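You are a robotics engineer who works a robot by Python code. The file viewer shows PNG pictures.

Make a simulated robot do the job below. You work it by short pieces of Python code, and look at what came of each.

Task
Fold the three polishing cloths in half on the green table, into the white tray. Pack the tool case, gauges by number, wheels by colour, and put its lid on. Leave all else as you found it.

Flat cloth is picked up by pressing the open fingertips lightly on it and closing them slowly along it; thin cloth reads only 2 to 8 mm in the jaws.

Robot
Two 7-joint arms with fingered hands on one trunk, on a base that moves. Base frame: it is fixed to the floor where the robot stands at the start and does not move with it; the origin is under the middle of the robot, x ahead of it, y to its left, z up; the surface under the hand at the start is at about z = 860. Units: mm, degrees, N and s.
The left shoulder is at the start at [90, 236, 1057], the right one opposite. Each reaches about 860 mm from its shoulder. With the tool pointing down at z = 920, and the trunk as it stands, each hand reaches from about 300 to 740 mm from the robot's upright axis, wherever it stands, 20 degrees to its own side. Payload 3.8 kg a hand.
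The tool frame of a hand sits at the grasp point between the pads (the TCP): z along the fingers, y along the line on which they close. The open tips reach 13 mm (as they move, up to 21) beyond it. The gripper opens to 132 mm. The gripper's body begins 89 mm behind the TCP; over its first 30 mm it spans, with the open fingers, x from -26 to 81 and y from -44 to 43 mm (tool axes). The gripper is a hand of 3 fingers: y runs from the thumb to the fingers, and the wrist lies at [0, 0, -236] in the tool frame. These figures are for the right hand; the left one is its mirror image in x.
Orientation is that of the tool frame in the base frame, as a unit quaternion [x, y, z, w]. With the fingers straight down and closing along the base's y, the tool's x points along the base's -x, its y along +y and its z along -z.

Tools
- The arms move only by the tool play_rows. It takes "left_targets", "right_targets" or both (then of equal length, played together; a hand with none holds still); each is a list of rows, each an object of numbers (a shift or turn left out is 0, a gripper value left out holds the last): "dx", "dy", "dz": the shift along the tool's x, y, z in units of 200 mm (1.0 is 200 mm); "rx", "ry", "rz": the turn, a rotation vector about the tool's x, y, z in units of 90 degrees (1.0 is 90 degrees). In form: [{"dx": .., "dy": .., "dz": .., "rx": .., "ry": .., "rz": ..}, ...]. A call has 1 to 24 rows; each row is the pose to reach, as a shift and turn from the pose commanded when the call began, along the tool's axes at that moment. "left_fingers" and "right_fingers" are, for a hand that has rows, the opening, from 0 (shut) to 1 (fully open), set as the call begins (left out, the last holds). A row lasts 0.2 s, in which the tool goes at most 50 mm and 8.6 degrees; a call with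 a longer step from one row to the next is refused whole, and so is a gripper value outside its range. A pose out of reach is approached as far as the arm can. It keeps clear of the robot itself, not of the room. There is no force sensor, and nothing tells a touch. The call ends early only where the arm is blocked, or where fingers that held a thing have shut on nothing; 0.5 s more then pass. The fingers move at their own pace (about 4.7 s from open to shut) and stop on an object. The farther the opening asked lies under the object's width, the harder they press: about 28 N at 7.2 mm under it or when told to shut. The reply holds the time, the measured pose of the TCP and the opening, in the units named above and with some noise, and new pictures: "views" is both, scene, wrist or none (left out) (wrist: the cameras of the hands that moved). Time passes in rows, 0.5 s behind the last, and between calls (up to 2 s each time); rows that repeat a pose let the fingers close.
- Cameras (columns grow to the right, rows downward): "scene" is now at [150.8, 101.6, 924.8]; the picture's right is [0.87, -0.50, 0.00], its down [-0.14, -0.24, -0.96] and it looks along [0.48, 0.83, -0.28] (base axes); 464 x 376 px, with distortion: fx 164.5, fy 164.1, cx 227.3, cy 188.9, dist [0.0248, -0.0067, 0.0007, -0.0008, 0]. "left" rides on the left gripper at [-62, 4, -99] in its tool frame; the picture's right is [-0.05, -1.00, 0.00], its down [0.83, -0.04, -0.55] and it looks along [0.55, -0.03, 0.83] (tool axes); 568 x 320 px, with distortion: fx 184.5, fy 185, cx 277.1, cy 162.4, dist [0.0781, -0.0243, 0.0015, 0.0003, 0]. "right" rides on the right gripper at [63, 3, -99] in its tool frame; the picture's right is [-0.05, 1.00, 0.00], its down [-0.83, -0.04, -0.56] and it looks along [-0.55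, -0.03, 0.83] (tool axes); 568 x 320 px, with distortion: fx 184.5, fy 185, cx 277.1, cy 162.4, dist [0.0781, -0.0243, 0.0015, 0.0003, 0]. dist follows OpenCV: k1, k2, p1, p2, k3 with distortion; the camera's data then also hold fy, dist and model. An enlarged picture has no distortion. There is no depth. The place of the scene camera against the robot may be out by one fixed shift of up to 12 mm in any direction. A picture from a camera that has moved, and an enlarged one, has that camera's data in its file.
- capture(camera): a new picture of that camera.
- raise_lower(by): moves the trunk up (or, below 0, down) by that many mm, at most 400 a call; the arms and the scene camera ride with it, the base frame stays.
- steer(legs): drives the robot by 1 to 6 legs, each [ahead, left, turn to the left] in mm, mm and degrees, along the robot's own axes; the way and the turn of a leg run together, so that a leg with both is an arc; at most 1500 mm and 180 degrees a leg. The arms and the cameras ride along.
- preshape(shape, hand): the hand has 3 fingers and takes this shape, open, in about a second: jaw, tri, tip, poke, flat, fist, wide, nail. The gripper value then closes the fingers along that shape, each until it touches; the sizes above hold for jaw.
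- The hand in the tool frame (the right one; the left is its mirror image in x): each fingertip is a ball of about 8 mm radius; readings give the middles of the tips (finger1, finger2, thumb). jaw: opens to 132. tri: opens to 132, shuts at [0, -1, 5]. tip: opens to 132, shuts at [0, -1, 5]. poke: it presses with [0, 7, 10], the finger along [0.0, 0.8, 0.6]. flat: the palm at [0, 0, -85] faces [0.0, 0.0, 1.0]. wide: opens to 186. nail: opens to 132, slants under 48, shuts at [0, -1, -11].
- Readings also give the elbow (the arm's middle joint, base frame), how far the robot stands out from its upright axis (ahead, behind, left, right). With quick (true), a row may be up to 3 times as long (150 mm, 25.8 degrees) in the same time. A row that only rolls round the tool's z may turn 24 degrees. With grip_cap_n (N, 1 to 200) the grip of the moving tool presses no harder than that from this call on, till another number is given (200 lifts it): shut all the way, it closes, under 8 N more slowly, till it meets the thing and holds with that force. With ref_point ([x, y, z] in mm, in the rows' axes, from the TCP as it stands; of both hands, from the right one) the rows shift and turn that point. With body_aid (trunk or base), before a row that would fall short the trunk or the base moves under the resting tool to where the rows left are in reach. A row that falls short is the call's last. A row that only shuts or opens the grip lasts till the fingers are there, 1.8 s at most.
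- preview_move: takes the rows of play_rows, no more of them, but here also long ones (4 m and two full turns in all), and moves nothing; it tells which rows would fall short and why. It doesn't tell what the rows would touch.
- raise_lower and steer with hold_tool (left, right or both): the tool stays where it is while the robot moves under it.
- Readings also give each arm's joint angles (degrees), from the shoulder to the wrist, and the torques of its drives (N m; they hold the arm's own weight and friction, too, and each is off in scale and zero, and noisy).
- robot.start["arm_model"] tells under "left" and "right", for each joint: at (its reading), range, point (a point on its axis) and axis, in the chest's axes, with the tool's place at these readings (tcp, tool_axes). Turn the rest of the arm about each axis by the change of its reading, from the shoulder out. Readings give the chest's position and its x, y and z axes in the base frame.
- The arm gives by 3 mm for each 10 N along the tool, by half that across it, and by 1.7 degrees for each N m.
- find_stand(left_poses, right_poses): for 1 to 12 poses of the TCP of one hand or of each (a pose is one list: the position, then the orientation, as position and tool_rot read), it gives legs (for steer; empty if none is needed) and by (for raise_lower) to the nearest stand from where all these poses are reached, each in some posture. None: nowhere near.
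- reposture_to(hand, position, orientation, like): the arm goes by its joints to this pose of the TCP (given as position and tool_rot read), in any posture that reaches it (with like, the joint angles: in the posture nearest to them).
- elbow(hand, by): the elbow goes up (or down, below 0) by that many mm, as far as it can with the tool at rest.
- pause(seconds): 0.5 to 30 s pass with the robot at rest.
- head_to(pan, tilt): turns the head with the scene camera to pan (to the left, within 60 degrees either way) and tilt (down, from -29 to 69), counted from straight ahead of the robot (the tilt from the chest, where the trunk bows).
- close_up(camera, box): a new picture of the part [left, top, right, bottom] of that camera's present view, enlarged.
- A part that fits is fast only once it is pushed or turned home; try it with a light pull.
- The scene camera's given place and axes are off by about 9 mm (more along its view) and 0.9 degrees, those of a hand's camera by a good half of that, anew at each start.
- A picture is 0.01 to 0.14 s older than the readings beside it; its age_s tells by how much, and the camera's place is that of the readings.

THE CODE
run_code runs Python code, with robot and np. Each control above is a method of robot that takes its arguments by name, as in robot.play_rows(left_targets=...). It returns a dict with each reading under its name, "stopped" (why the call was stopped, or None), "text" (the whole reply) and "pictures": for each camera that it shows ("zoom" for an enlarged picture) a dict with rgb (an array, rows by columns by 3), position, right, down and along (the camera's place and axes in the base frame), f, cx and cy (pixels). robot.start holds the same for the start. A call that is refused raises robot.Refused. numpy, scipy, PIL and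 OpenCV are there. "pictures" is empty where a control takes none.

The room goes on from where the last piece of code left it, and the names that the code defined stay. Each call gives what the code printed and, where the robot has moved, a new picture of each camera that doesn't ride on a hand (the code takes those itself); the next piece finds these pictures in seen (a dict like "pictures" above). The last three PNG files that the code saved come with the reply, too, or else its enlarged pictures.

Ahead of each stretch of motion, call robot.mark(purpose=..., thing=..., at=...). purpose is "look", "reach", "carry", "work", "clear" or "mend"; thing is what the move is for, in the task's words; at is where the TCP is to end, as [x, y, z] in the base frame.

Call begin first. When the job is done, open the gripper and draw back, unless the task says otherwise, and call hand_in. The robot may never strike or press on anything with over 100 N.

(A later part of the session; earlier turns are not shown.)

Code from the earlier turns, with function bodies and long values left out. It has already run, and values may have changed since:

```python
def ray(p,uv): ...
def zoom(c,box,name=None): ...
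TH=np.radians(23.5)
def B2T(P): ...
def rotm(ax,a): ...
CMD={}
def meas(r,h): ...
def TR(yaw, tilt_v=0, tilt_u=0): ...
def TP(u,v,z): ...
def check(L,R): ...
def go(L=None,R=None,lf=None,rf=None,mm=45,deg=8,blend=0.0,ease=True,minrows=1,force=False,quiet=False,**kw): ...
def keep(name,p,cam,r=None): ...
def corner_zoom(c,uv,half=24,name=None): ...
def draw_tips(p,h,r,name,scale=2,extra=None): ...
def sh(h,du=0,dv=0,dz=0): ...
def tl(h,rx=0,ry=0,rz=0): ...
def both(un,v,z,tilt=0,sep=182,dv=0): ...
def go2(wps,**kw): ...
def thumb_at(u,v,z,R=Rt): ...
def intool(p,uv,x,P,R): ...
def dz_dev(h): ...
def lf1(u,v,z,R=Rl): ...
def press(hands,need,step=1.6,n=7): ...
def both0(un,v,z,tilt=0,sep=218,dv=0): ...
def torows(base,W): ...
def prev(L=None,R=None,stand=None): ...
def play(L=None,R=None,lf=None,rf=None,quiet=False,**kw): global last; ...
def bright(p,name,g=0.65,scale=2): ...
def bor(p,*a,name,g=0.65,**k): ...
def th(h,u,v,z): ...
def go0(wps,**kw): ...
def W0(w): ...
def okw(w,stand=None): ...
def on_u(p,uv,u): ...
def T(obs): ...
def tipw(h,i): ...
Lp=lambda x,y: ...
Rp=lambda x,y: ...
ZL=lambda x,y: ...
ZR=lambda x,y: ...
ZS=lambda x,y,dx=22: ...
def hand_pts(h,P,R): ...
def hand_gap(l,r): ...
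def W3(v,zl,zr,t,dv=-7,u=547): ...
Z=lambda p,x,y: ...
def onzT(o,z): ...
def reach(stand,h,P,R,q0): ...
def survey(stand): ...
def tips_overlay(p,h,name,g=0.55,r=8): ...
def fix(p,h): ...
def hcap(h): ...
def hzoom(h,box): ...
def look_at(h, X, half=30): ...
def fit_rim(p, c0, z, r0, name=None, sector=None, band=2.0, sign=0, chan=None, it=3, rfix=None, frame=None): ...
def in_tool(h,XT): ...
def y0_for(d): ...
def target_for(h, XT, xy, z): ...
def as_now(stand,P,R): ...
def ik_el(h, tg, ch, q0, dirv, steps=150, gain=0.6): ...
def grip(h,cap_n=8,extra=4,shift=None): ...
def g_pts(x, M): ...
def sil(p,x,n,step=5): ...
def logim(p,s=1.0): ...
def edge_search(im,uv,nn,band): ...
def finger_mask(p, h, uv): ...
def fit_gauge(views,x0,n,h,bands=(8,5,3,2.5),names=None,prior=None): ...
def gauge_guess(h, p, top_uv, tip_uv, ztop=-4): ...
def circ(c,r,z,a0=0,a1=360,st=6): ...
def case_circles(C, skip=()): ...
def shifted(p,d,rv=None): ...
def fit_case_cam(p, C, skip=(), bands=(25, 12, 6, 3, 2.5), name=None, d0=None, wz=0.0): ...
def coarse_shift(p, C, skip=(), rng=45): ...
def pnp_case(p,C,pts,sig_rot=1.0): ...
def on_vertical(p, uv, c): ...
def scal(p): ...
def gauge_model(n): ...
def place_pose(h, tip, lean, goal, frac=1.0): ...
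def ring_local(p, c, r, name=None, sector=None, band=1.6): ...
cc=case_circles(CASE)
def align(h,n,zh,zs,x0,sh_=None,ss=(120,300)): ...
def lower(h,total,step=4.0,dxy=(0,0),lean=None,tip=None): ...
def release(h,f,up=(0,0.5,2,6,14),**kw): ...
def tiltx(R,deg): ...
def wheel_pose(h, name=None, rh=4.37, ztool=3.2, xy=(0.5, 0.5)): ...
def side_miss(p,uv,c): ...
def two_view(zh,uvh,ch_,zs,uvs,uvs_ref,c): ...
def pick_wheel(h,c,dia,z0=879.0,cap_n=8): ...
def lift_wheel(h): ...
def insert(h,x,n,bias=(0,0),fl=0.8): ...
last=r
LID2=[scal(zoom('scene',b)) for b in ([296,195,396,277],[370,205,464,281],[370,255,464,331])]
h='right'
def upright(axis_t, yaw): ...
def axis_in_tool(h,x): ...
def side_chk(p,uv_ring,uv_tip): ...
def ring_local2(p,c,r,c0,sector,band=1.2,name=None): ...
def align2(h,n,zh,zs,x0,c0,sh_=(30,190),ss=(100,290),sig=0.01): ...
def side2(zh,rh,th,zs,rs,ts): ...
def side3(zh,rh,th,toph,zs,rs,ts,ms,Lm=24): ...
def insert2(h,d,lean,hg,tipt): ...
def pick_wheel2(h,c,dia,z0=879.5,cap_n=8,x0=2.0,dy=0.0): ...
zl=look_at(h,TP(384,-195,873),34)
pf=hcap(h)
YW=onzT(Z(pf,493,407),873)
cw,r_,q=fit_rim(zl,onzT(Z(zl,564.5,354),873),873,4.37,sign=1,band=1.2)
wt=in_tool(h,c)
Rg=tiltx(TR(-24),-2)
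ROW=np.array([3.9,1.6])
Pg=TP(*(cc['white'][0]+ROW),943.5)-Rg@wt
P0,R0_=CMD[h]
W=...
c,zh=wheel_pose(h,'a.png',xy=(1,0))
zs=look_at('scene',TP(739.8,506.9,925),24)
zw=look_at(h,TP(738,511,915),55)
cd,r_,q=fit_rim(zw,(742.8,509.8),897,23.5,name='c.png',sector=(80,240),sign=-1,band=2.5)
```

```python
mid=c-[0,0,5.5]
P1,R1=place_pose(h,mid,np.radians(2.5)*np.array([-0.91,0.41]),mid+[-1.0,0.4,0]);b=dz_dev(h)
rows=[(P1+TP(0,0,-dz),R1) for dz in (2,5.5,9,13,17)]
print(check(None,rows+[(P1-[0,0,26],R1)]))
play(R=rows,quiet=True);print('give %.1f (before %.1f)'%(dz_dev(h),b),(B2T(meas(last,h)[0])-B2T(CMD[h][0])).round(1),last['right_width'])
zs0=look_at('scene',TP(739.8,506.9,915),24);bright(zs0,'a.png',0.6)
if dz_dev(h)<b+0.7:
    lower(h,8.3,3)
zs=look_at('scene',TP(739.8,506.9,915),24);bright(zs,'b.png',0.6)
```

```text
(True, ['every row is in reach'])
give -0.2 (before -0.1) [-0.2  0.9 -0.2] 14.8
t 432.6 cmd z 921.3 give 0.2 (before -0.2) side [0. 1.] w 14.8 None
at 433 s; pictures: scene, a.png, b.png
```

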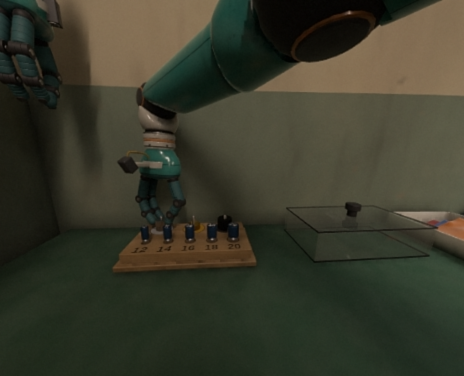

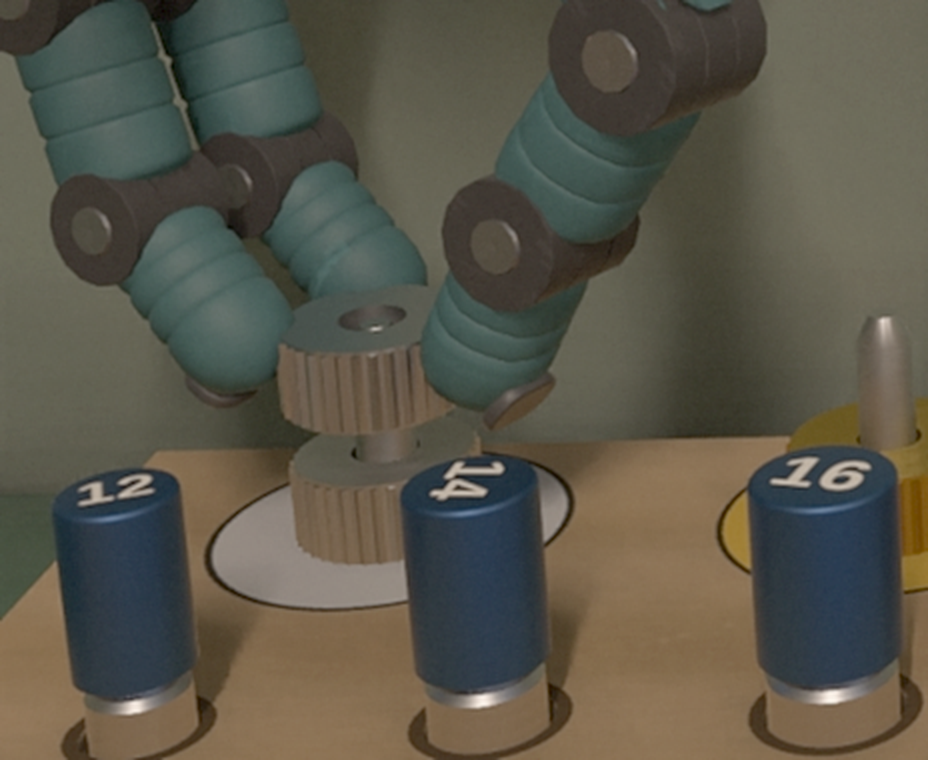

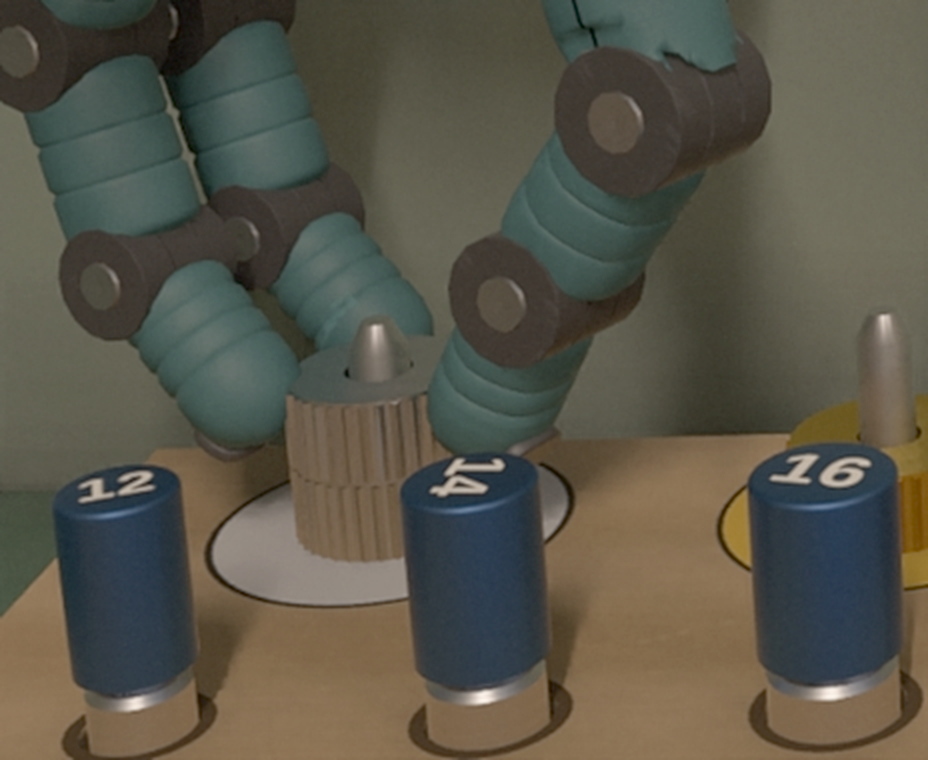

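```python
print(onzT(Z(pf,400,410),862),onzT(Z(pf,690,620),862))
for v0 in (-305,-330,-360):
    out=[]
    for uv in ((360,522),(590,638)):
        o,D=ray(pf,[Z(pf,*uv)[1]]);o=B2T(o);D=rotm([0,0,1],-TH)@D[0];t=(v0-o[1])/D[1];out.append((o+t*D).round(0))
    print(v0,out)
```

```text
[ 402.1 -306.3  862. ] [ 747.3 -315.4  862. ]
-305 [array([ 404., -305.,  918.]), array([ 560., -305.,  920.])]
-330 [array([ 416., -330.,  904.]), array([ 598., -330.,  906.])]
-360 [array([ 431., -360.,  887.]), array([ 645., -360.,  889.])]
at 433 s; pictures: none, as the robot has not moved
```

```python
robot.mark(purpose='clear',thing='second white wheel',at=[float(v) for v in CMD[h][0]+[0,0,25]])
release(h,0.25,up=(0,0.3,2,10,28))
robot.mark(purpose='reach',thing='yellow wheel',at=[float(v) for v in TP(424,-260,876)])
Rg=tiltx(TR(-80),-2)
W=[(TP(725,490,974),tiltx(TR(-26),-2)),(TP(565,170,985),tiltx(TR(-50),-2)),(TP(432,-225,945),Rg),(TP(424,-259,902),Rg)]
go(R=W,rf=0.34,mm=45,blend=0.35)
zl=look_at(h,TP(424,-260,873),34);bright(zl,'a.png',0.8)
bright(hcap(h),'b.png',0.8)
```

```text
t 439.6 stopped None stand [165.  366.8   9.9] chest [  -1.8  398.1 1175.1] head [-12.1, 13.9]
  left [ 698.6  663.4 1150.4] cmd [ 699.1  661.8 1150.4] yaw 109.8 zax [ 0.  0. -1.] w 30.0 elbow [ 401.  694. 1392.] q [ 137   42 -135   55  -32   84   29]
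  right [ 424.4 -258.5  902.4] cmd [ 424. -259.  902.] yaw -80.0 zax [ 0.  0. -1.] w 43.7 elbow [ 189. -157. 1304.] q [  78  134 -112  102  114  -52  -29]
at 440 s; pictures: scene, a.png, b.png
```

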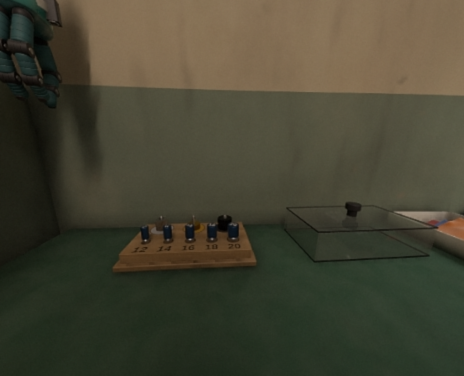

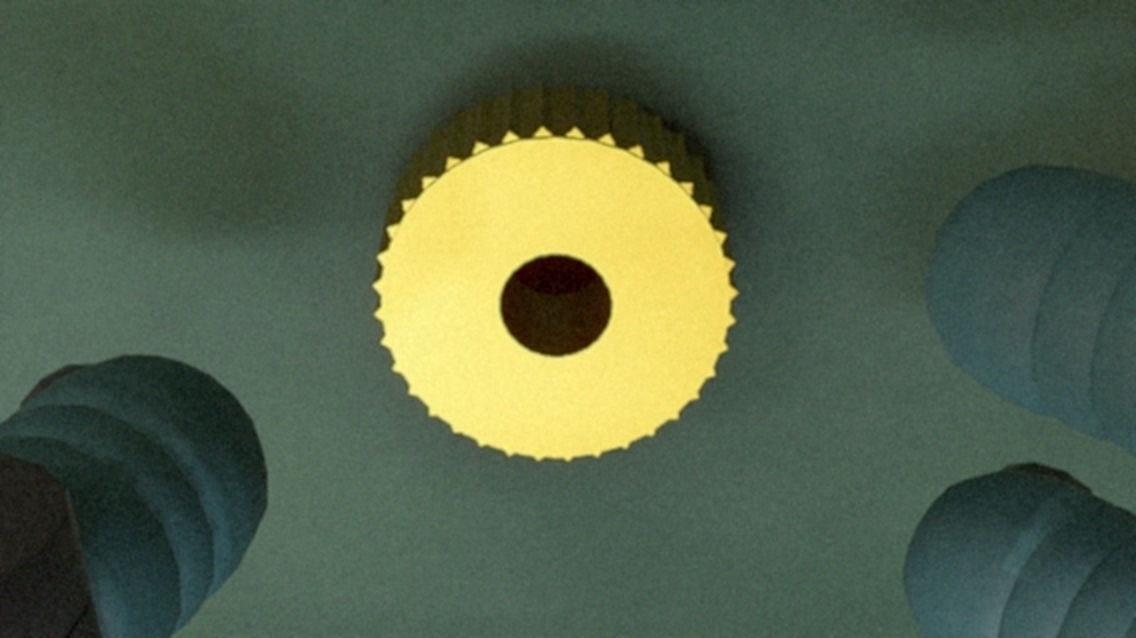

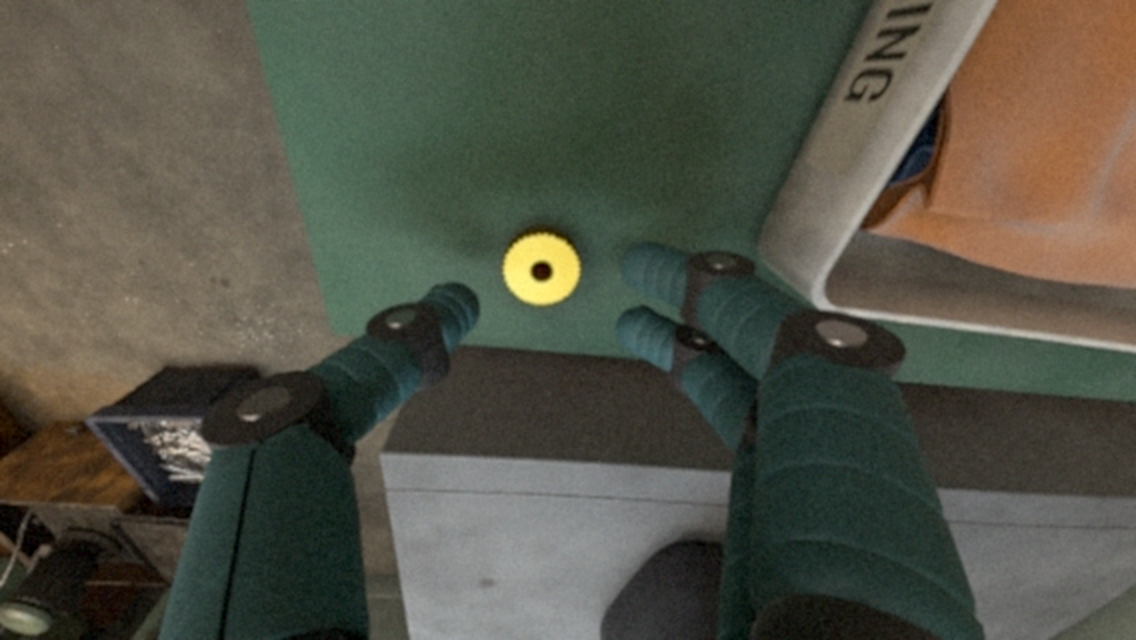

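```python
zt=hzoom(h,[400,10,568,170]);bright(zt,'b.png',0.7)
cw,r_,q=fit_rim(zl,onzT(Z(zl,555.5,305),873),873,4.37,sign=1,band=1.2);print(cw,r_,q)
pick_wheel2(h,cw,28.5,z0=876.0,x0=1.0,dy=-0.4)
c,zh=wheel_pose(h,'a.png',xy=(1,1))
```

```text
[ 422.3 -258.8  873. ] 4.339136203428006 1.0
z 876.0 give 1.2 (free 0.4)
443.6 right w 22.9 [[12.3, 18.7, 5.4], [-11.6, 15.6, 5.8], [0.7, -20.2, 3.4]] None
wheel top [ 421.7 -257.9  873.5] hole 8.77 inl 1.00 tool [1.7 0.8 3.2]
at 444 s; pictures: scene, b.png, a.png
```

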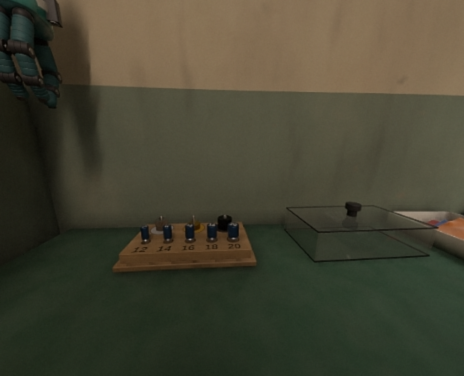

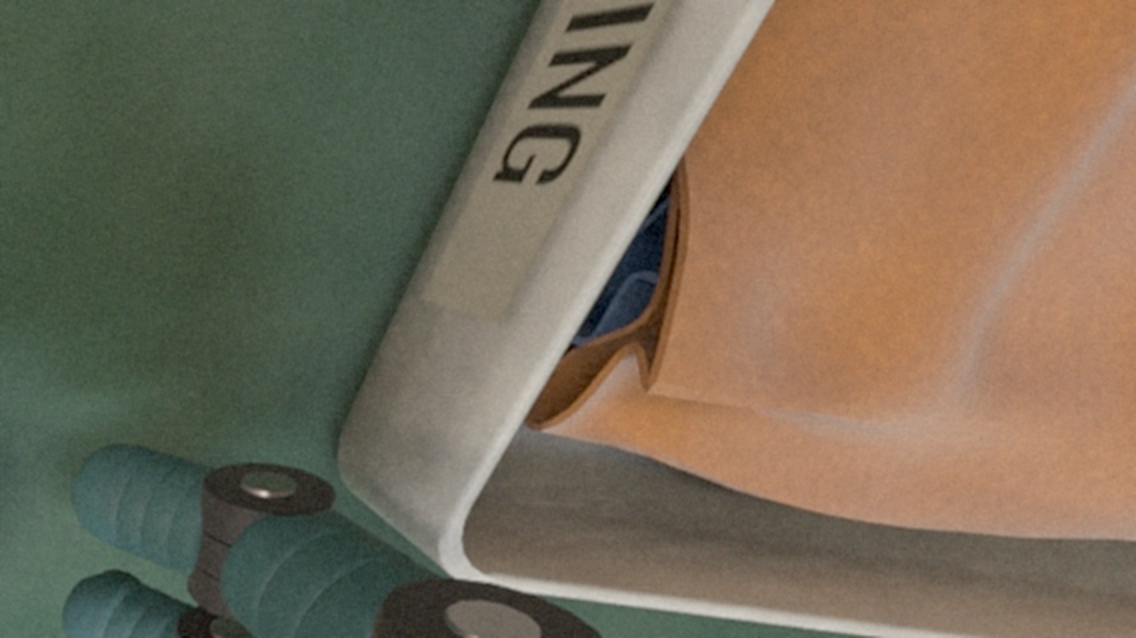

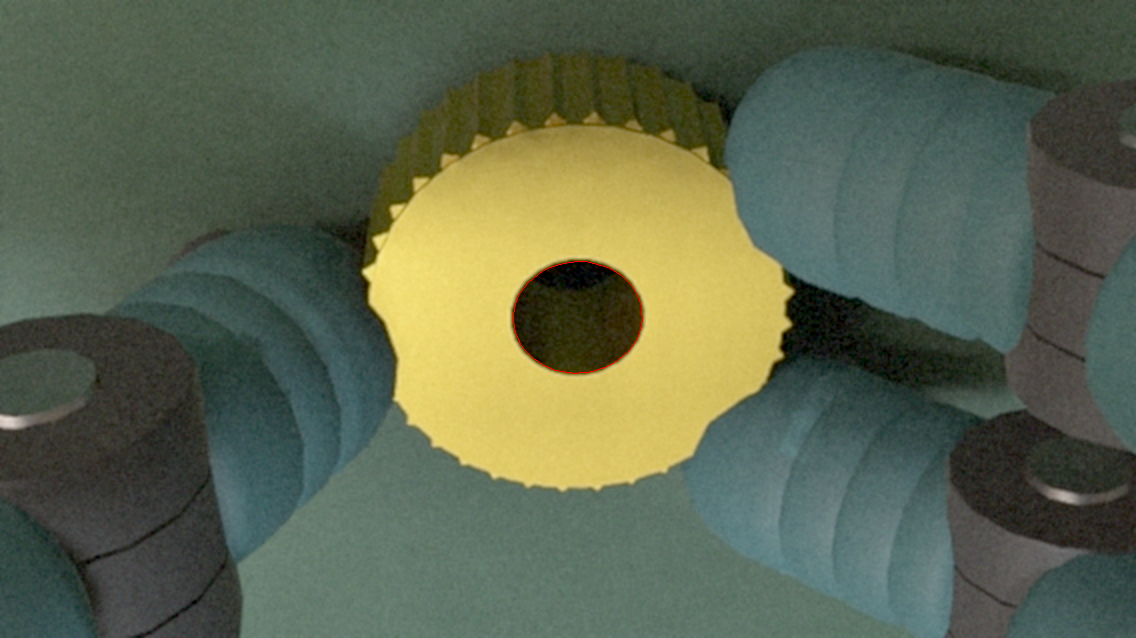

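```python
wt=in_tool(h,c);Rg=tiltx(TR(-23),-2)
ROW=np.array([3.3,2.0])
Pg=TP(*(cc['yellow'][0]+ROW),944)-Rg@wt;print(B2T(Pg))
P0,R0_=CMD[h]
W=[(P0+[0,0,25],R0_),(TP(432,-228,955),R0_),(TP(565,150,988),tiltx(TR(-48),-2)),(TP(715,405,977),Rg),(Pg+[0,0,12],Rg),(Pg,Rg)]
robot.mark(purpose='carry',thing='yellow wheel',at=[float(v) for v in Pg-[0,0,25]])
go(R=W,mm=42,blend=0.35)
c,zh=wheel_pose(h,'a.png',xy=(1.5,0.8))
zs=look_at('scene',TP(739.8,437.4,925),24);bright(zs,'b.png',0.6)
zw=look_at(h,TP(738,441,915),55)
cd,r_,q=fit_rim(zw,(742.5,440.6),897,23.5,name='c.png',sector=(80,240),sign=-1,band=2.5);print(cd,r_,q)
```

```text
[744.3 437.9 947.2]
t 448.5 stopped None stand [165.  366.7   9.9] chest [  -1.8  397.7 1175.5] head [-12.1, 13.9]
  left [ 698.8  662.9 1150.5] cmd [ 699.1  661.8 1150.4] yaw 109.8 zax [ 0.  0. -1.] w 30.0 elbow [ 400.  693. 1392.] q [ 137   41 -135   55  -32   84   29]
  right [744.  439.4 947.9] cmd [744.3 437.9 947.2] yaw -22.9 zax [ 0.  0. -1.] w 22.2 elbow [ 561.  193. 1193.] q [ 98  26 -76  54  92 -86  -8]
wheel top [743.  440.8 944.7] hole 9.12 inl 0.68 tool [1.5 0.8 3.2]
[743.1 439.7 897. ] 23.397507606503066 1.0
at 448 s; pictures: scene, a.png, b.png, c.png
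```

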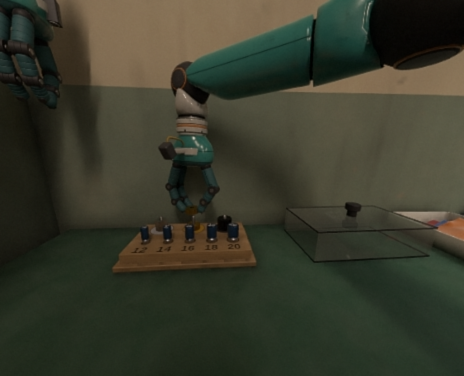

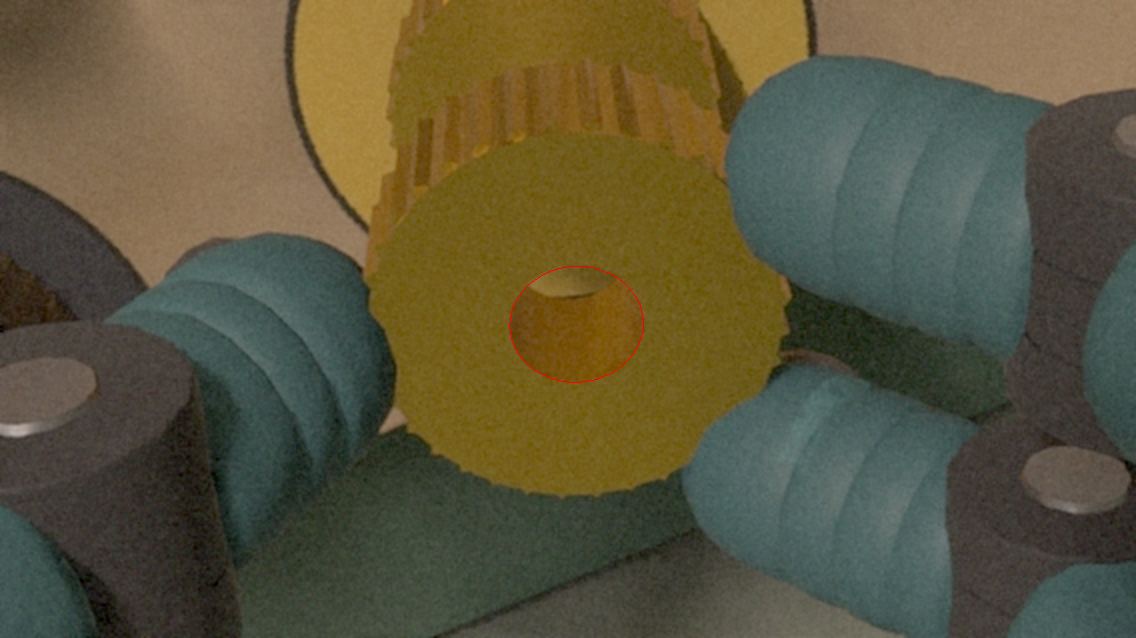

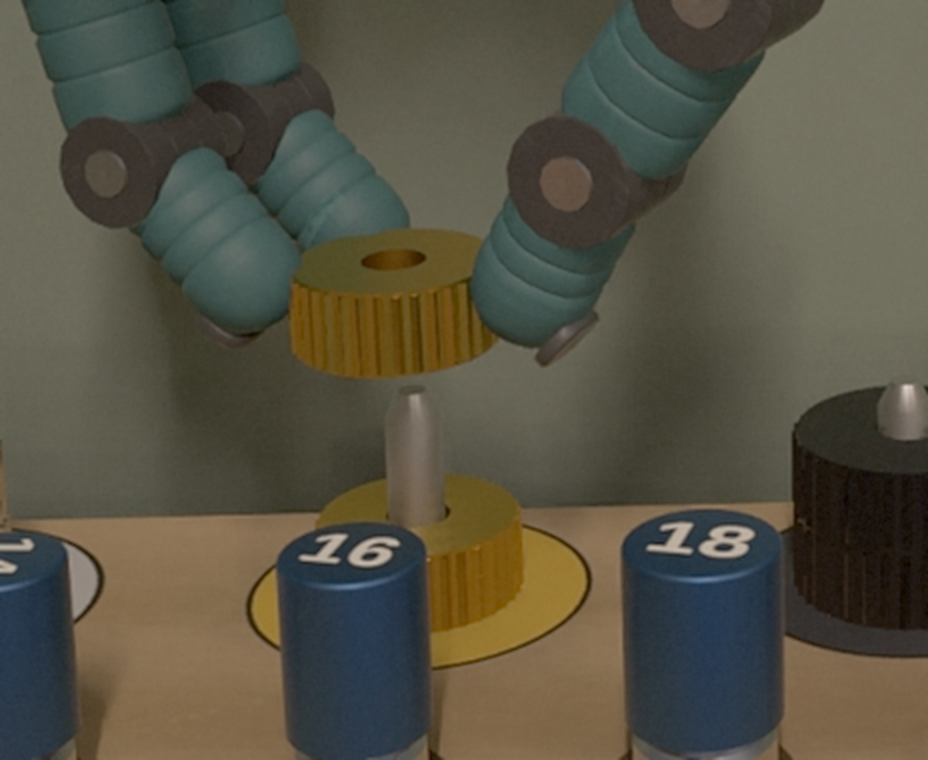

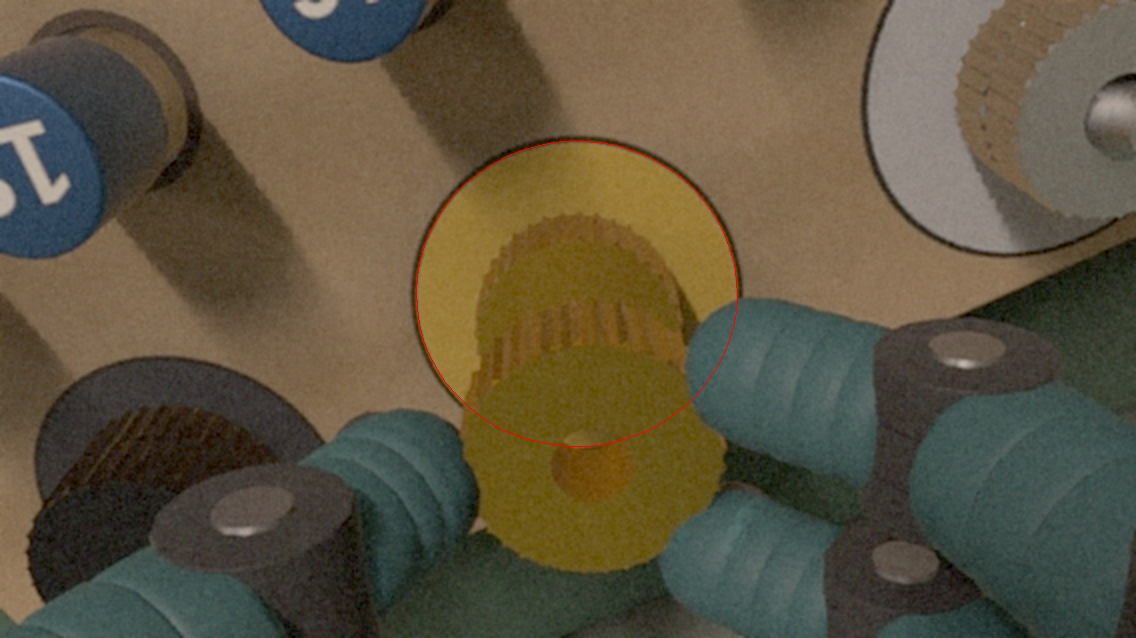

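```python
d=two_view(zh,(577,324),cd,zs,(393,260),(412,391),np.r_[cc['yellow'][0],944])
print(c[:2]-cd[:2]);assert np.linalg.norm(d)<3.2
d=0.75*d+0.25*(c[:2]-cd[:2])
P0,R0_=CMD[h];b=0.0
rows=[(P0+TP(-d[0],-d[1]+0.2,-dz),R0_) for dz in (2,5.5,9,13,17)]
play(R=rows,quiet=True);print('give %.1f (before %.1f)'%(dz_dev(h),b),(B2T(meas(last,h)[0])-B2T(CMD[h][0])).round(1),last['right_width'])
zs0=look_at('scene',TP(739.8,437.4,915),24);bright(zs0,'a.png',0.6)
if dz_dev(h)<b+0.8:
    lower(h,8.7,3)
zs=look_at('scene',TP(739.8,437.4,915),24);bright(zs,'b.png',0.6)
```

```text
miss hand 0.92 scene 1.81 offset [-1.4  1.6]
[-0.1  1. ]
give -0.1 (before 0.0) [ 0.   1.2 -0.1] 22.2
t 450.6 cmd z 921.5 give -0.1 (before -0.1) side [-0.   0.8] w 22.2 None
at 451 s; pictures: scene, a.png, b.png
```

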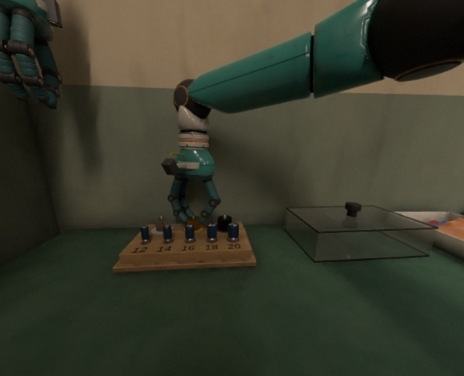

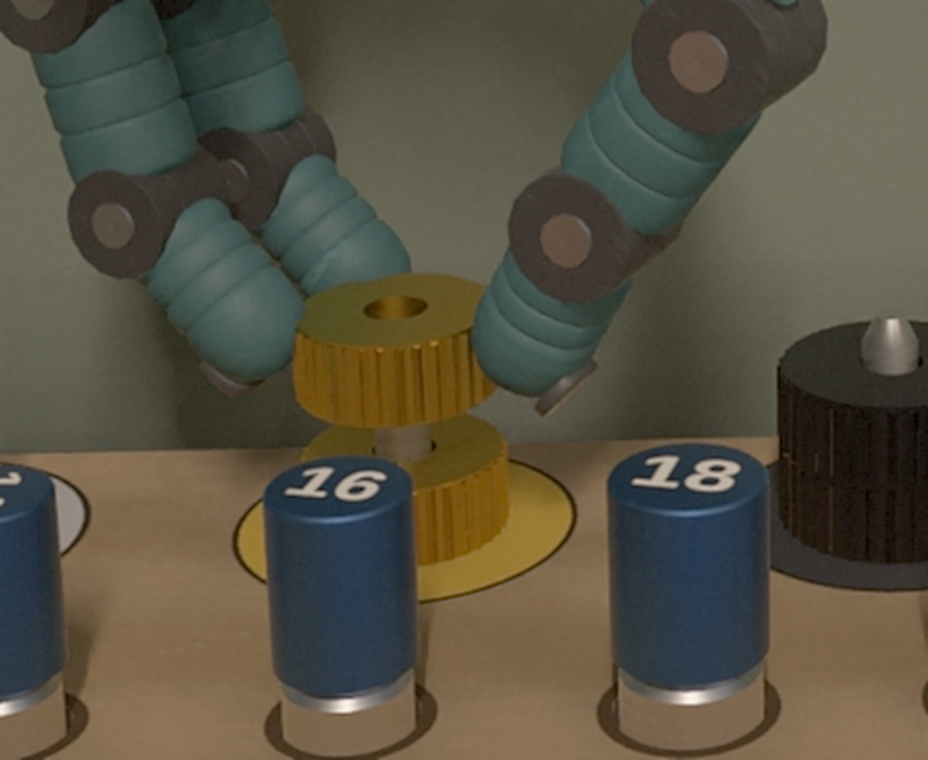

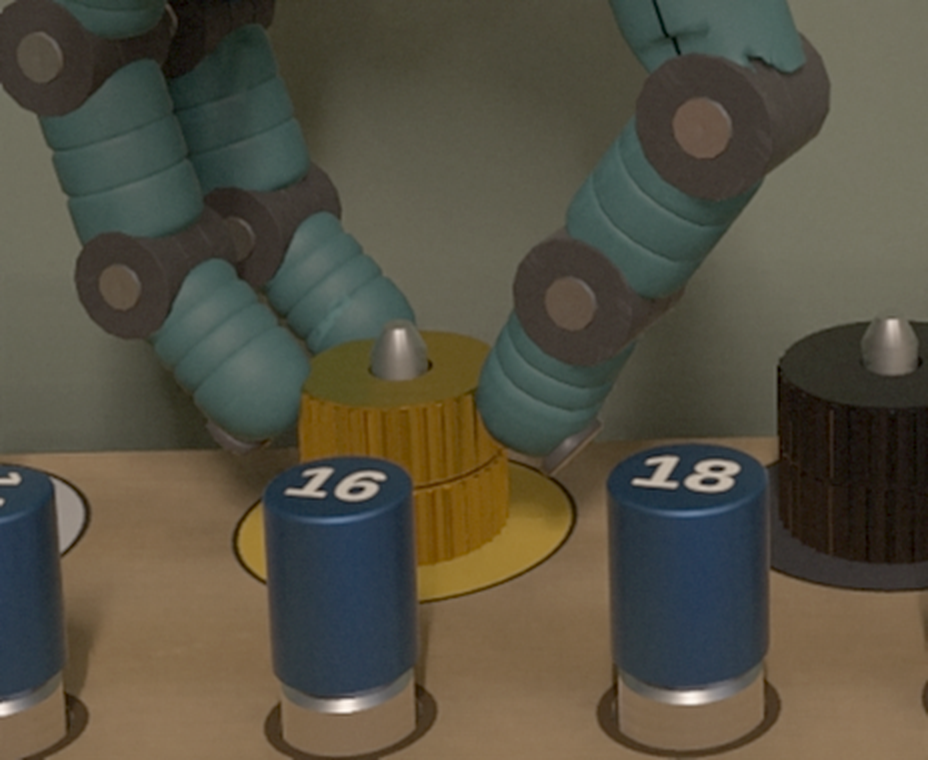

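```python
LID1=[scal(zoom('scene',b)) for b in ([275,190,365,263],[350,195,445,272],[325,190,381,235])]
for p_,n_ in zip(LID1,'abc'): bright(p_,n_+'.png',0.6)
```

```text
at 451 s; pictures: a.png, b.png, c.png
```

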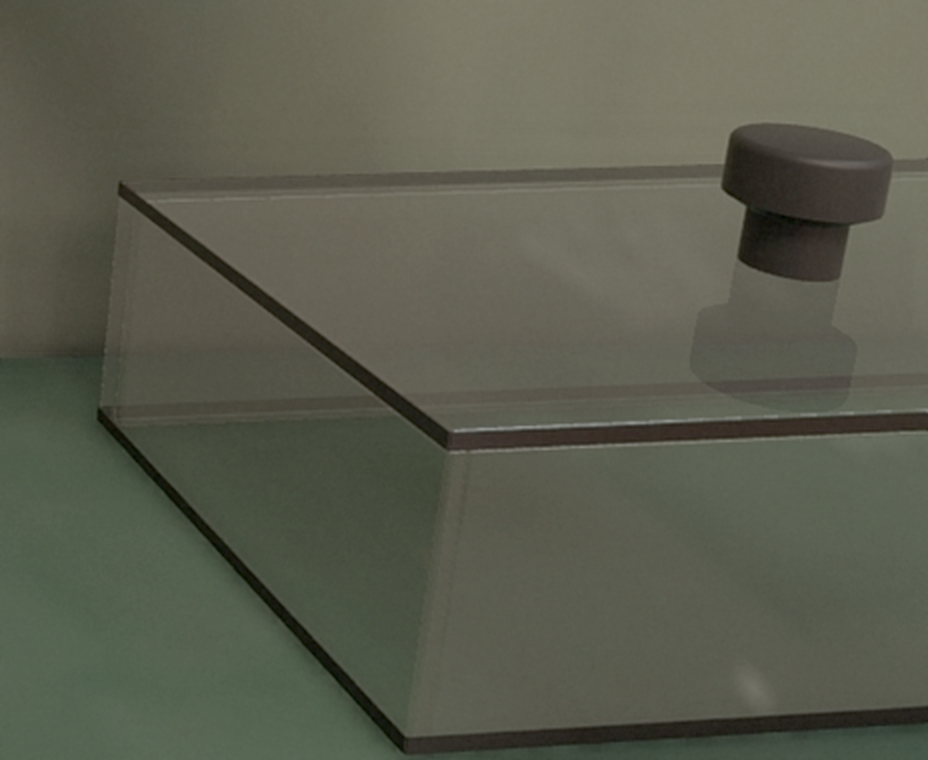

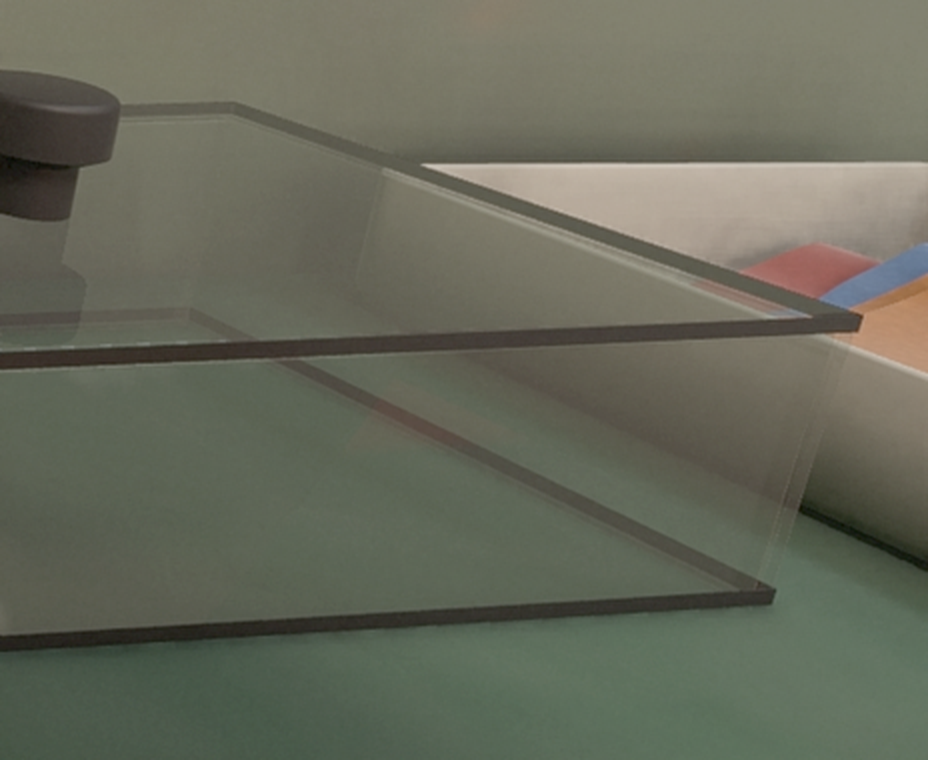

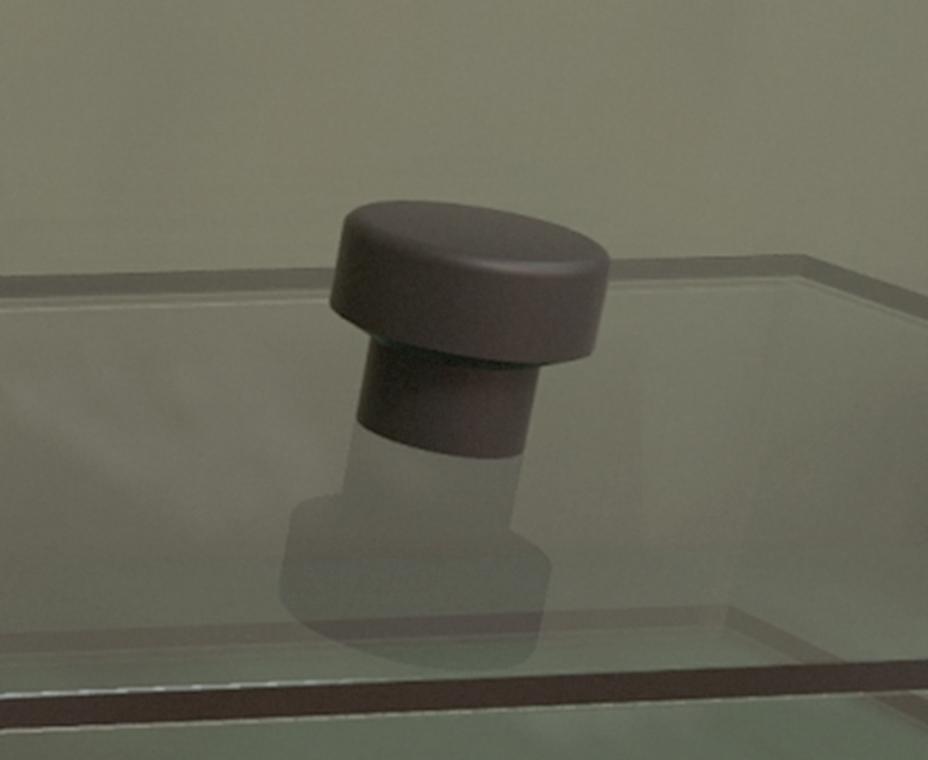

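```python
a,b_,c_=LID1;A2,B2,C2=LID2
print('near-left top',T([Z(a,448,430),Z(A2,155,402)]),'near-left bottom',T([Z(a,404,753),Z(A2,113,714)]),'far-left top',T([Z(a,120,180),Z(A2,183,170)]))
print('knob top',T([Z(c_,477,232),Z(B2,322,196)]))
for nm,o,z in [('NL b',Z(a,404,753),865),('FL b',Z(a,98,420),865),('NR b',Z(b_,774,603),865),('NL t',Z(a,448,430),921),('FL t',Z(a,120,180),921),('NR t',Z(b_,862,314),921),('FR t',Z(b_,234,101),921)]:
    print(nm,onzT(o,z))
CS=[scal(zoom('scene',b)) for b in ([105,215,180,276],[195,212,270,273])]
bright(CS[0],'a.png',0.6);bright(CS[1],'b.png',0.6)
```

```text
near-left top (array([651.7, 208.7, 930.2]), [0.6, 0.6]) near-left bottom (array([651.4, 208.5, 867.6]), [0.3, 0.3]) far-left top (array([776.8, 212.8, 930.6]), [0.1, 0.1])
knob top (array([718.3,  92.7, 957.5]), [0.4, 0.4])
NL b [654.4 206.4 865. ]
FL b [782.3 210.3 865. ]
NR b [662.5 -32.3 865. ]
NL t [667.6 197.5 921. ]
FL t [803.3 200.8 921. ]
NR t [676.1 -53.1 921. ]
FR t [812.2 -50.2 921. ]
at 451 s; pictures: a.png, b.png
```

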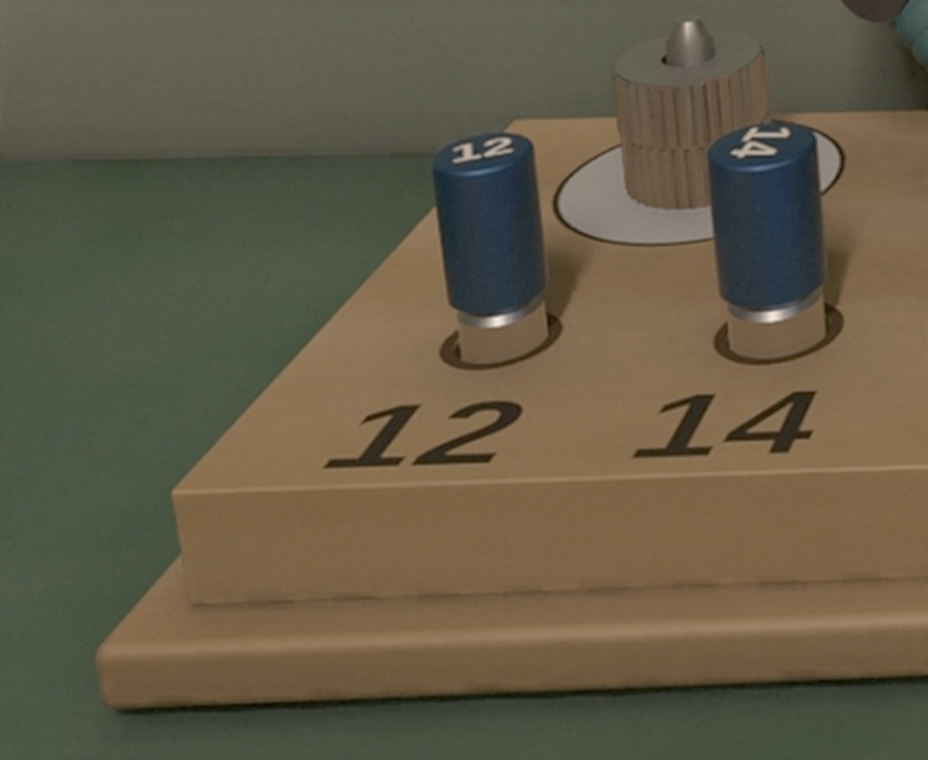

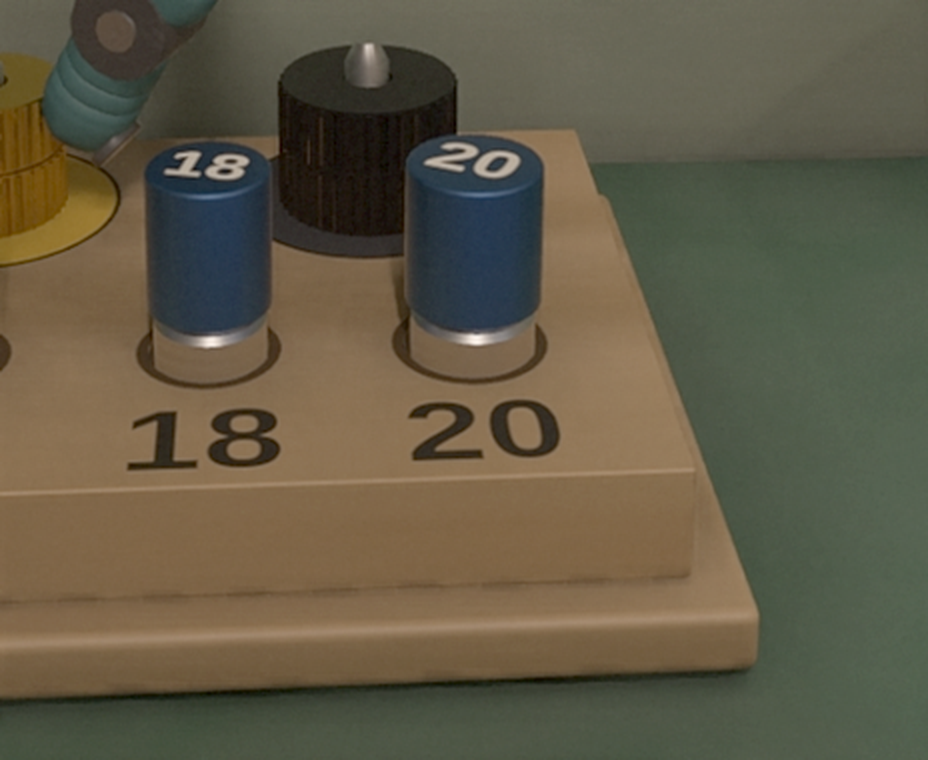

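```python
print('lid')
LC={}
for nm,o,z in [('NL b',Z(a,404,753),867.6),('FL b',Z(a,98,420),867.6),('NR b',Z(b_,774,603),867.6),('NL t',Z(a,448,430),930.3),('FL t',Z(a,120,180),930.3),('NR t',Z(b_,862,314),930.3),('FR t',Z(b_,234,101),930.3)]:
    LC[nm]=onzT(o,z);print(nm,LC[nm])
print('len',np.linalg.norm(LC['NL t']-LC['NR t']),np.linalg.norm(LC['FL t']-LC['FR t']),'wid',np.linalg.norm(LC['NL t']-LC['FL t']),np.linalg.norm(LC['NR t']-LC['FR t']))
BC={}
for nm,o in [('NL',Z(CS[0],172,491)),('FL',Z(CS[0],513,120)),('NR',Z(CS[1],694,468)),('FR',Z(CS[1],575,130))]:
    BC[nm]=onzT(o,897);print(nm,BC[nm])
print('foot of block',on_vertical(CS[0],Z(CS[0],191,604)[1],BC['NL']),on_vertical(CS[1],Z(CS[1],690,574)[1],BC['NR']))
print('plinth',onzT(Z(CS[0],108,710),865),onzT(Z(CS[1],754,667),865))
print('gauge top',on_vertical(CS[1],Z(CS[1],474,162)[1],cc[20][0]))
# knob size
kc=np.array([718.3,92.7]);
for uv in ((336,265),(605,305),(364,380),(533,405),(462,335),(441,432)):
    n_,m_=side_miss(c_,Z(c_,*uv)[1],kc);print(uv,round(m_,1),on_vertical(c_,Z(c_,*uv)[1],kc).round(1))
```

```text
lid
NL b [651.  208.7 867.6]
FL b [777.3 212.6 867.6]
NR b [659.  -26.9 867.6]
NL t [650.1 209.6 930.3]
FL t [777.2 212.6 930.3]
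NR t [658.1 -25.  930.3]
FR t [785.5 -22.3 930.3]
len 234.736362756178 235.04659112609994 wid 127.13540026286937 127.42860746315952
NL [650.6 547.9 897. ]
FL [765.5 549.3 897. ]
NR [651.9 326.  897. ]
FR [766.7 326.2 897. ]
foot of block [650.7 547.8 879.6] [651.9 325.9 879.8]
plinth [648.8 559.6 865. ] [650.5 316.1 865. ]
gauge top [687.5 354.4 928.1]
(336, 265) 13.8 [727.2 103.2 949.8]
(605, 305) -13.9 [708.6  82.7 950.5]
(364, 380) 8.7 [724.   99.3 935. ]
(533, 405) -8.8 [712.2  86.3 935.9]
(462, 335) -0.5 [718.   92.4 943.3]
(441, 432) -0.2 [718.2  92.6 930. ]
at 451 s; pictures: none, as the robot has not moved
```

```python
robot.mark(purpose='clear',thing='yellow wheel',at=[float(v) for v in CMD[h][0]+[0,0,25]])
release(h,0.28,up=(-0.4,0,2,10,28))
robot.mark(purpose='reach',thing='lid of the tool case',at=[float(v) for v in TP(720,95,952)])
Rg=TR(1.5)
W=[(TP(738,410,982),tiltx(TR(-20),-2)),(TP(724,140,1000),TR(0)),(TP(720,95,984),Rg)]
go(R=W,rf=0.34,mm=45,blend=0.35)
zl=look_at(h,TP(720,95,955),34);bright(zl,'a.png',0.6)
pf=hcap(h);bright(pf,'b.png',0.7)
zs=look_at('scene',TP(700,438,900),55);bright(zs,'c.png',0.6)
```

```text
t 455.4 stopped None stand [165.1 366.9   9.9] chest [  -1.3  398.5 1175. ] head [-12.1, 13.9]
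  left [ 698.9  663.6 1150.4] cmd [ 699.1  661.8 1150.4] yaw 109.8 zax [ 0.  0. -1.] w 30.0 elbow [ 401.  694. 1392.] q [ 137   42 -135   55  -32   84   29]
  right [720.1  95.9 985.1] cmd [720.  95. 984.] yaw 1.5 zax [ 0.  0. -1.] w 45.1 elbow [ 476.  -78. 1232.] q [ 87  78 -73  90  99 -87 -50]
at 455 s; pictures: scene, a.png, b.png, c.png
```

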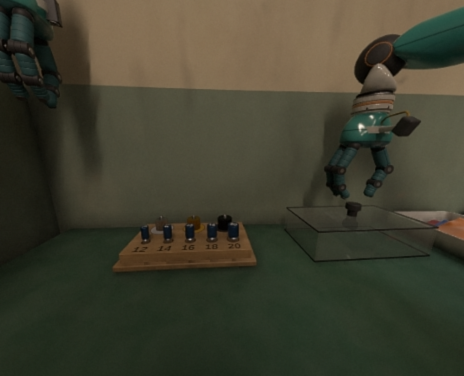

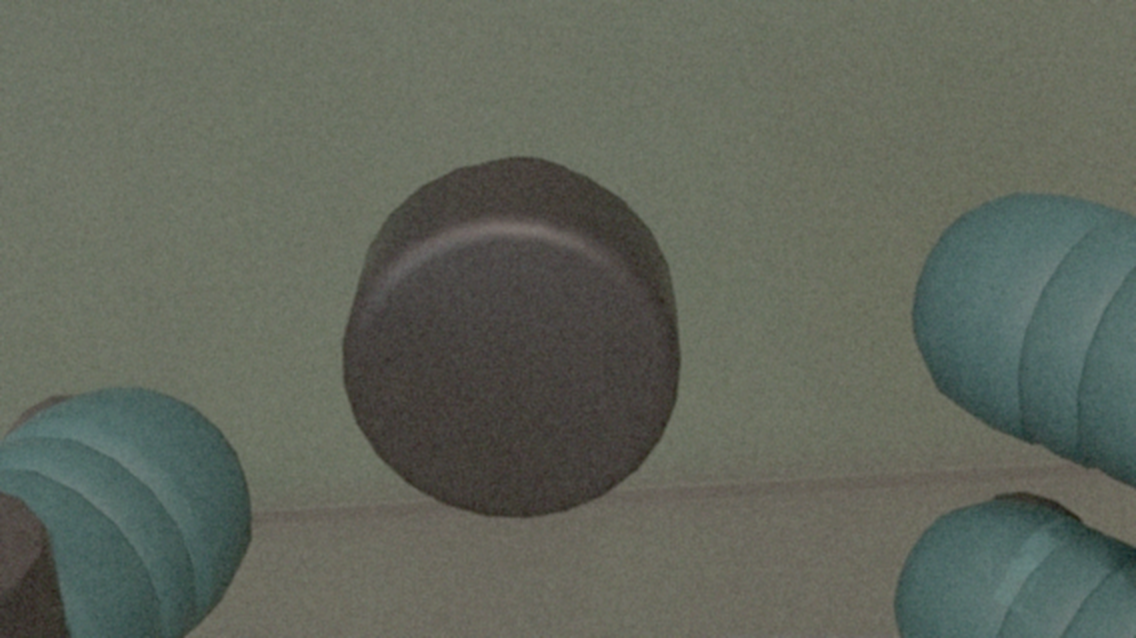

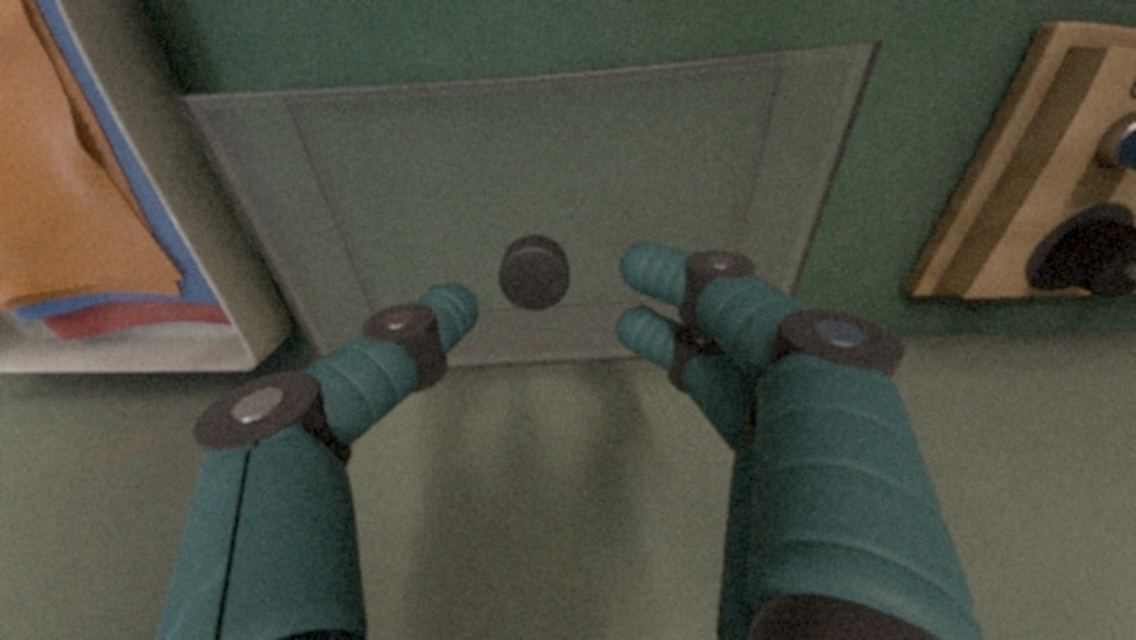

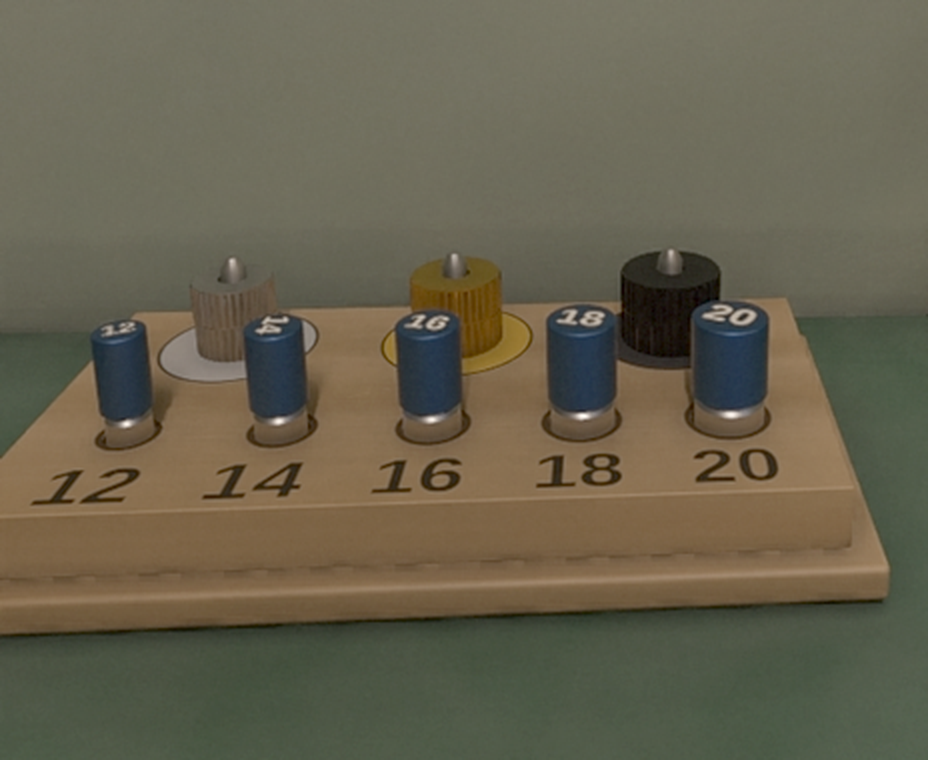

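```python
k0=onzT(Z(zl,511.5,362),954)
ck,r_,q=fit_rim(zl,k0,953.5,13.8,name='a.png',sector=(-100,100),band=1.5,sign=1);print(k0,ck,r_,q)
zNR=hzoom(h,[80,25,170,76]);zNL=hzoom(h,[365,5,455,56]);bright(zNR,'b.png',0.6);bright(zNL,'c.png',0.6)
```

```text
[723.7  89.5 954. ] [725.1  89.4 953.5] 13.956240436635536 1.0
at 455 s; pictures: a.png, b.png, c.png
```

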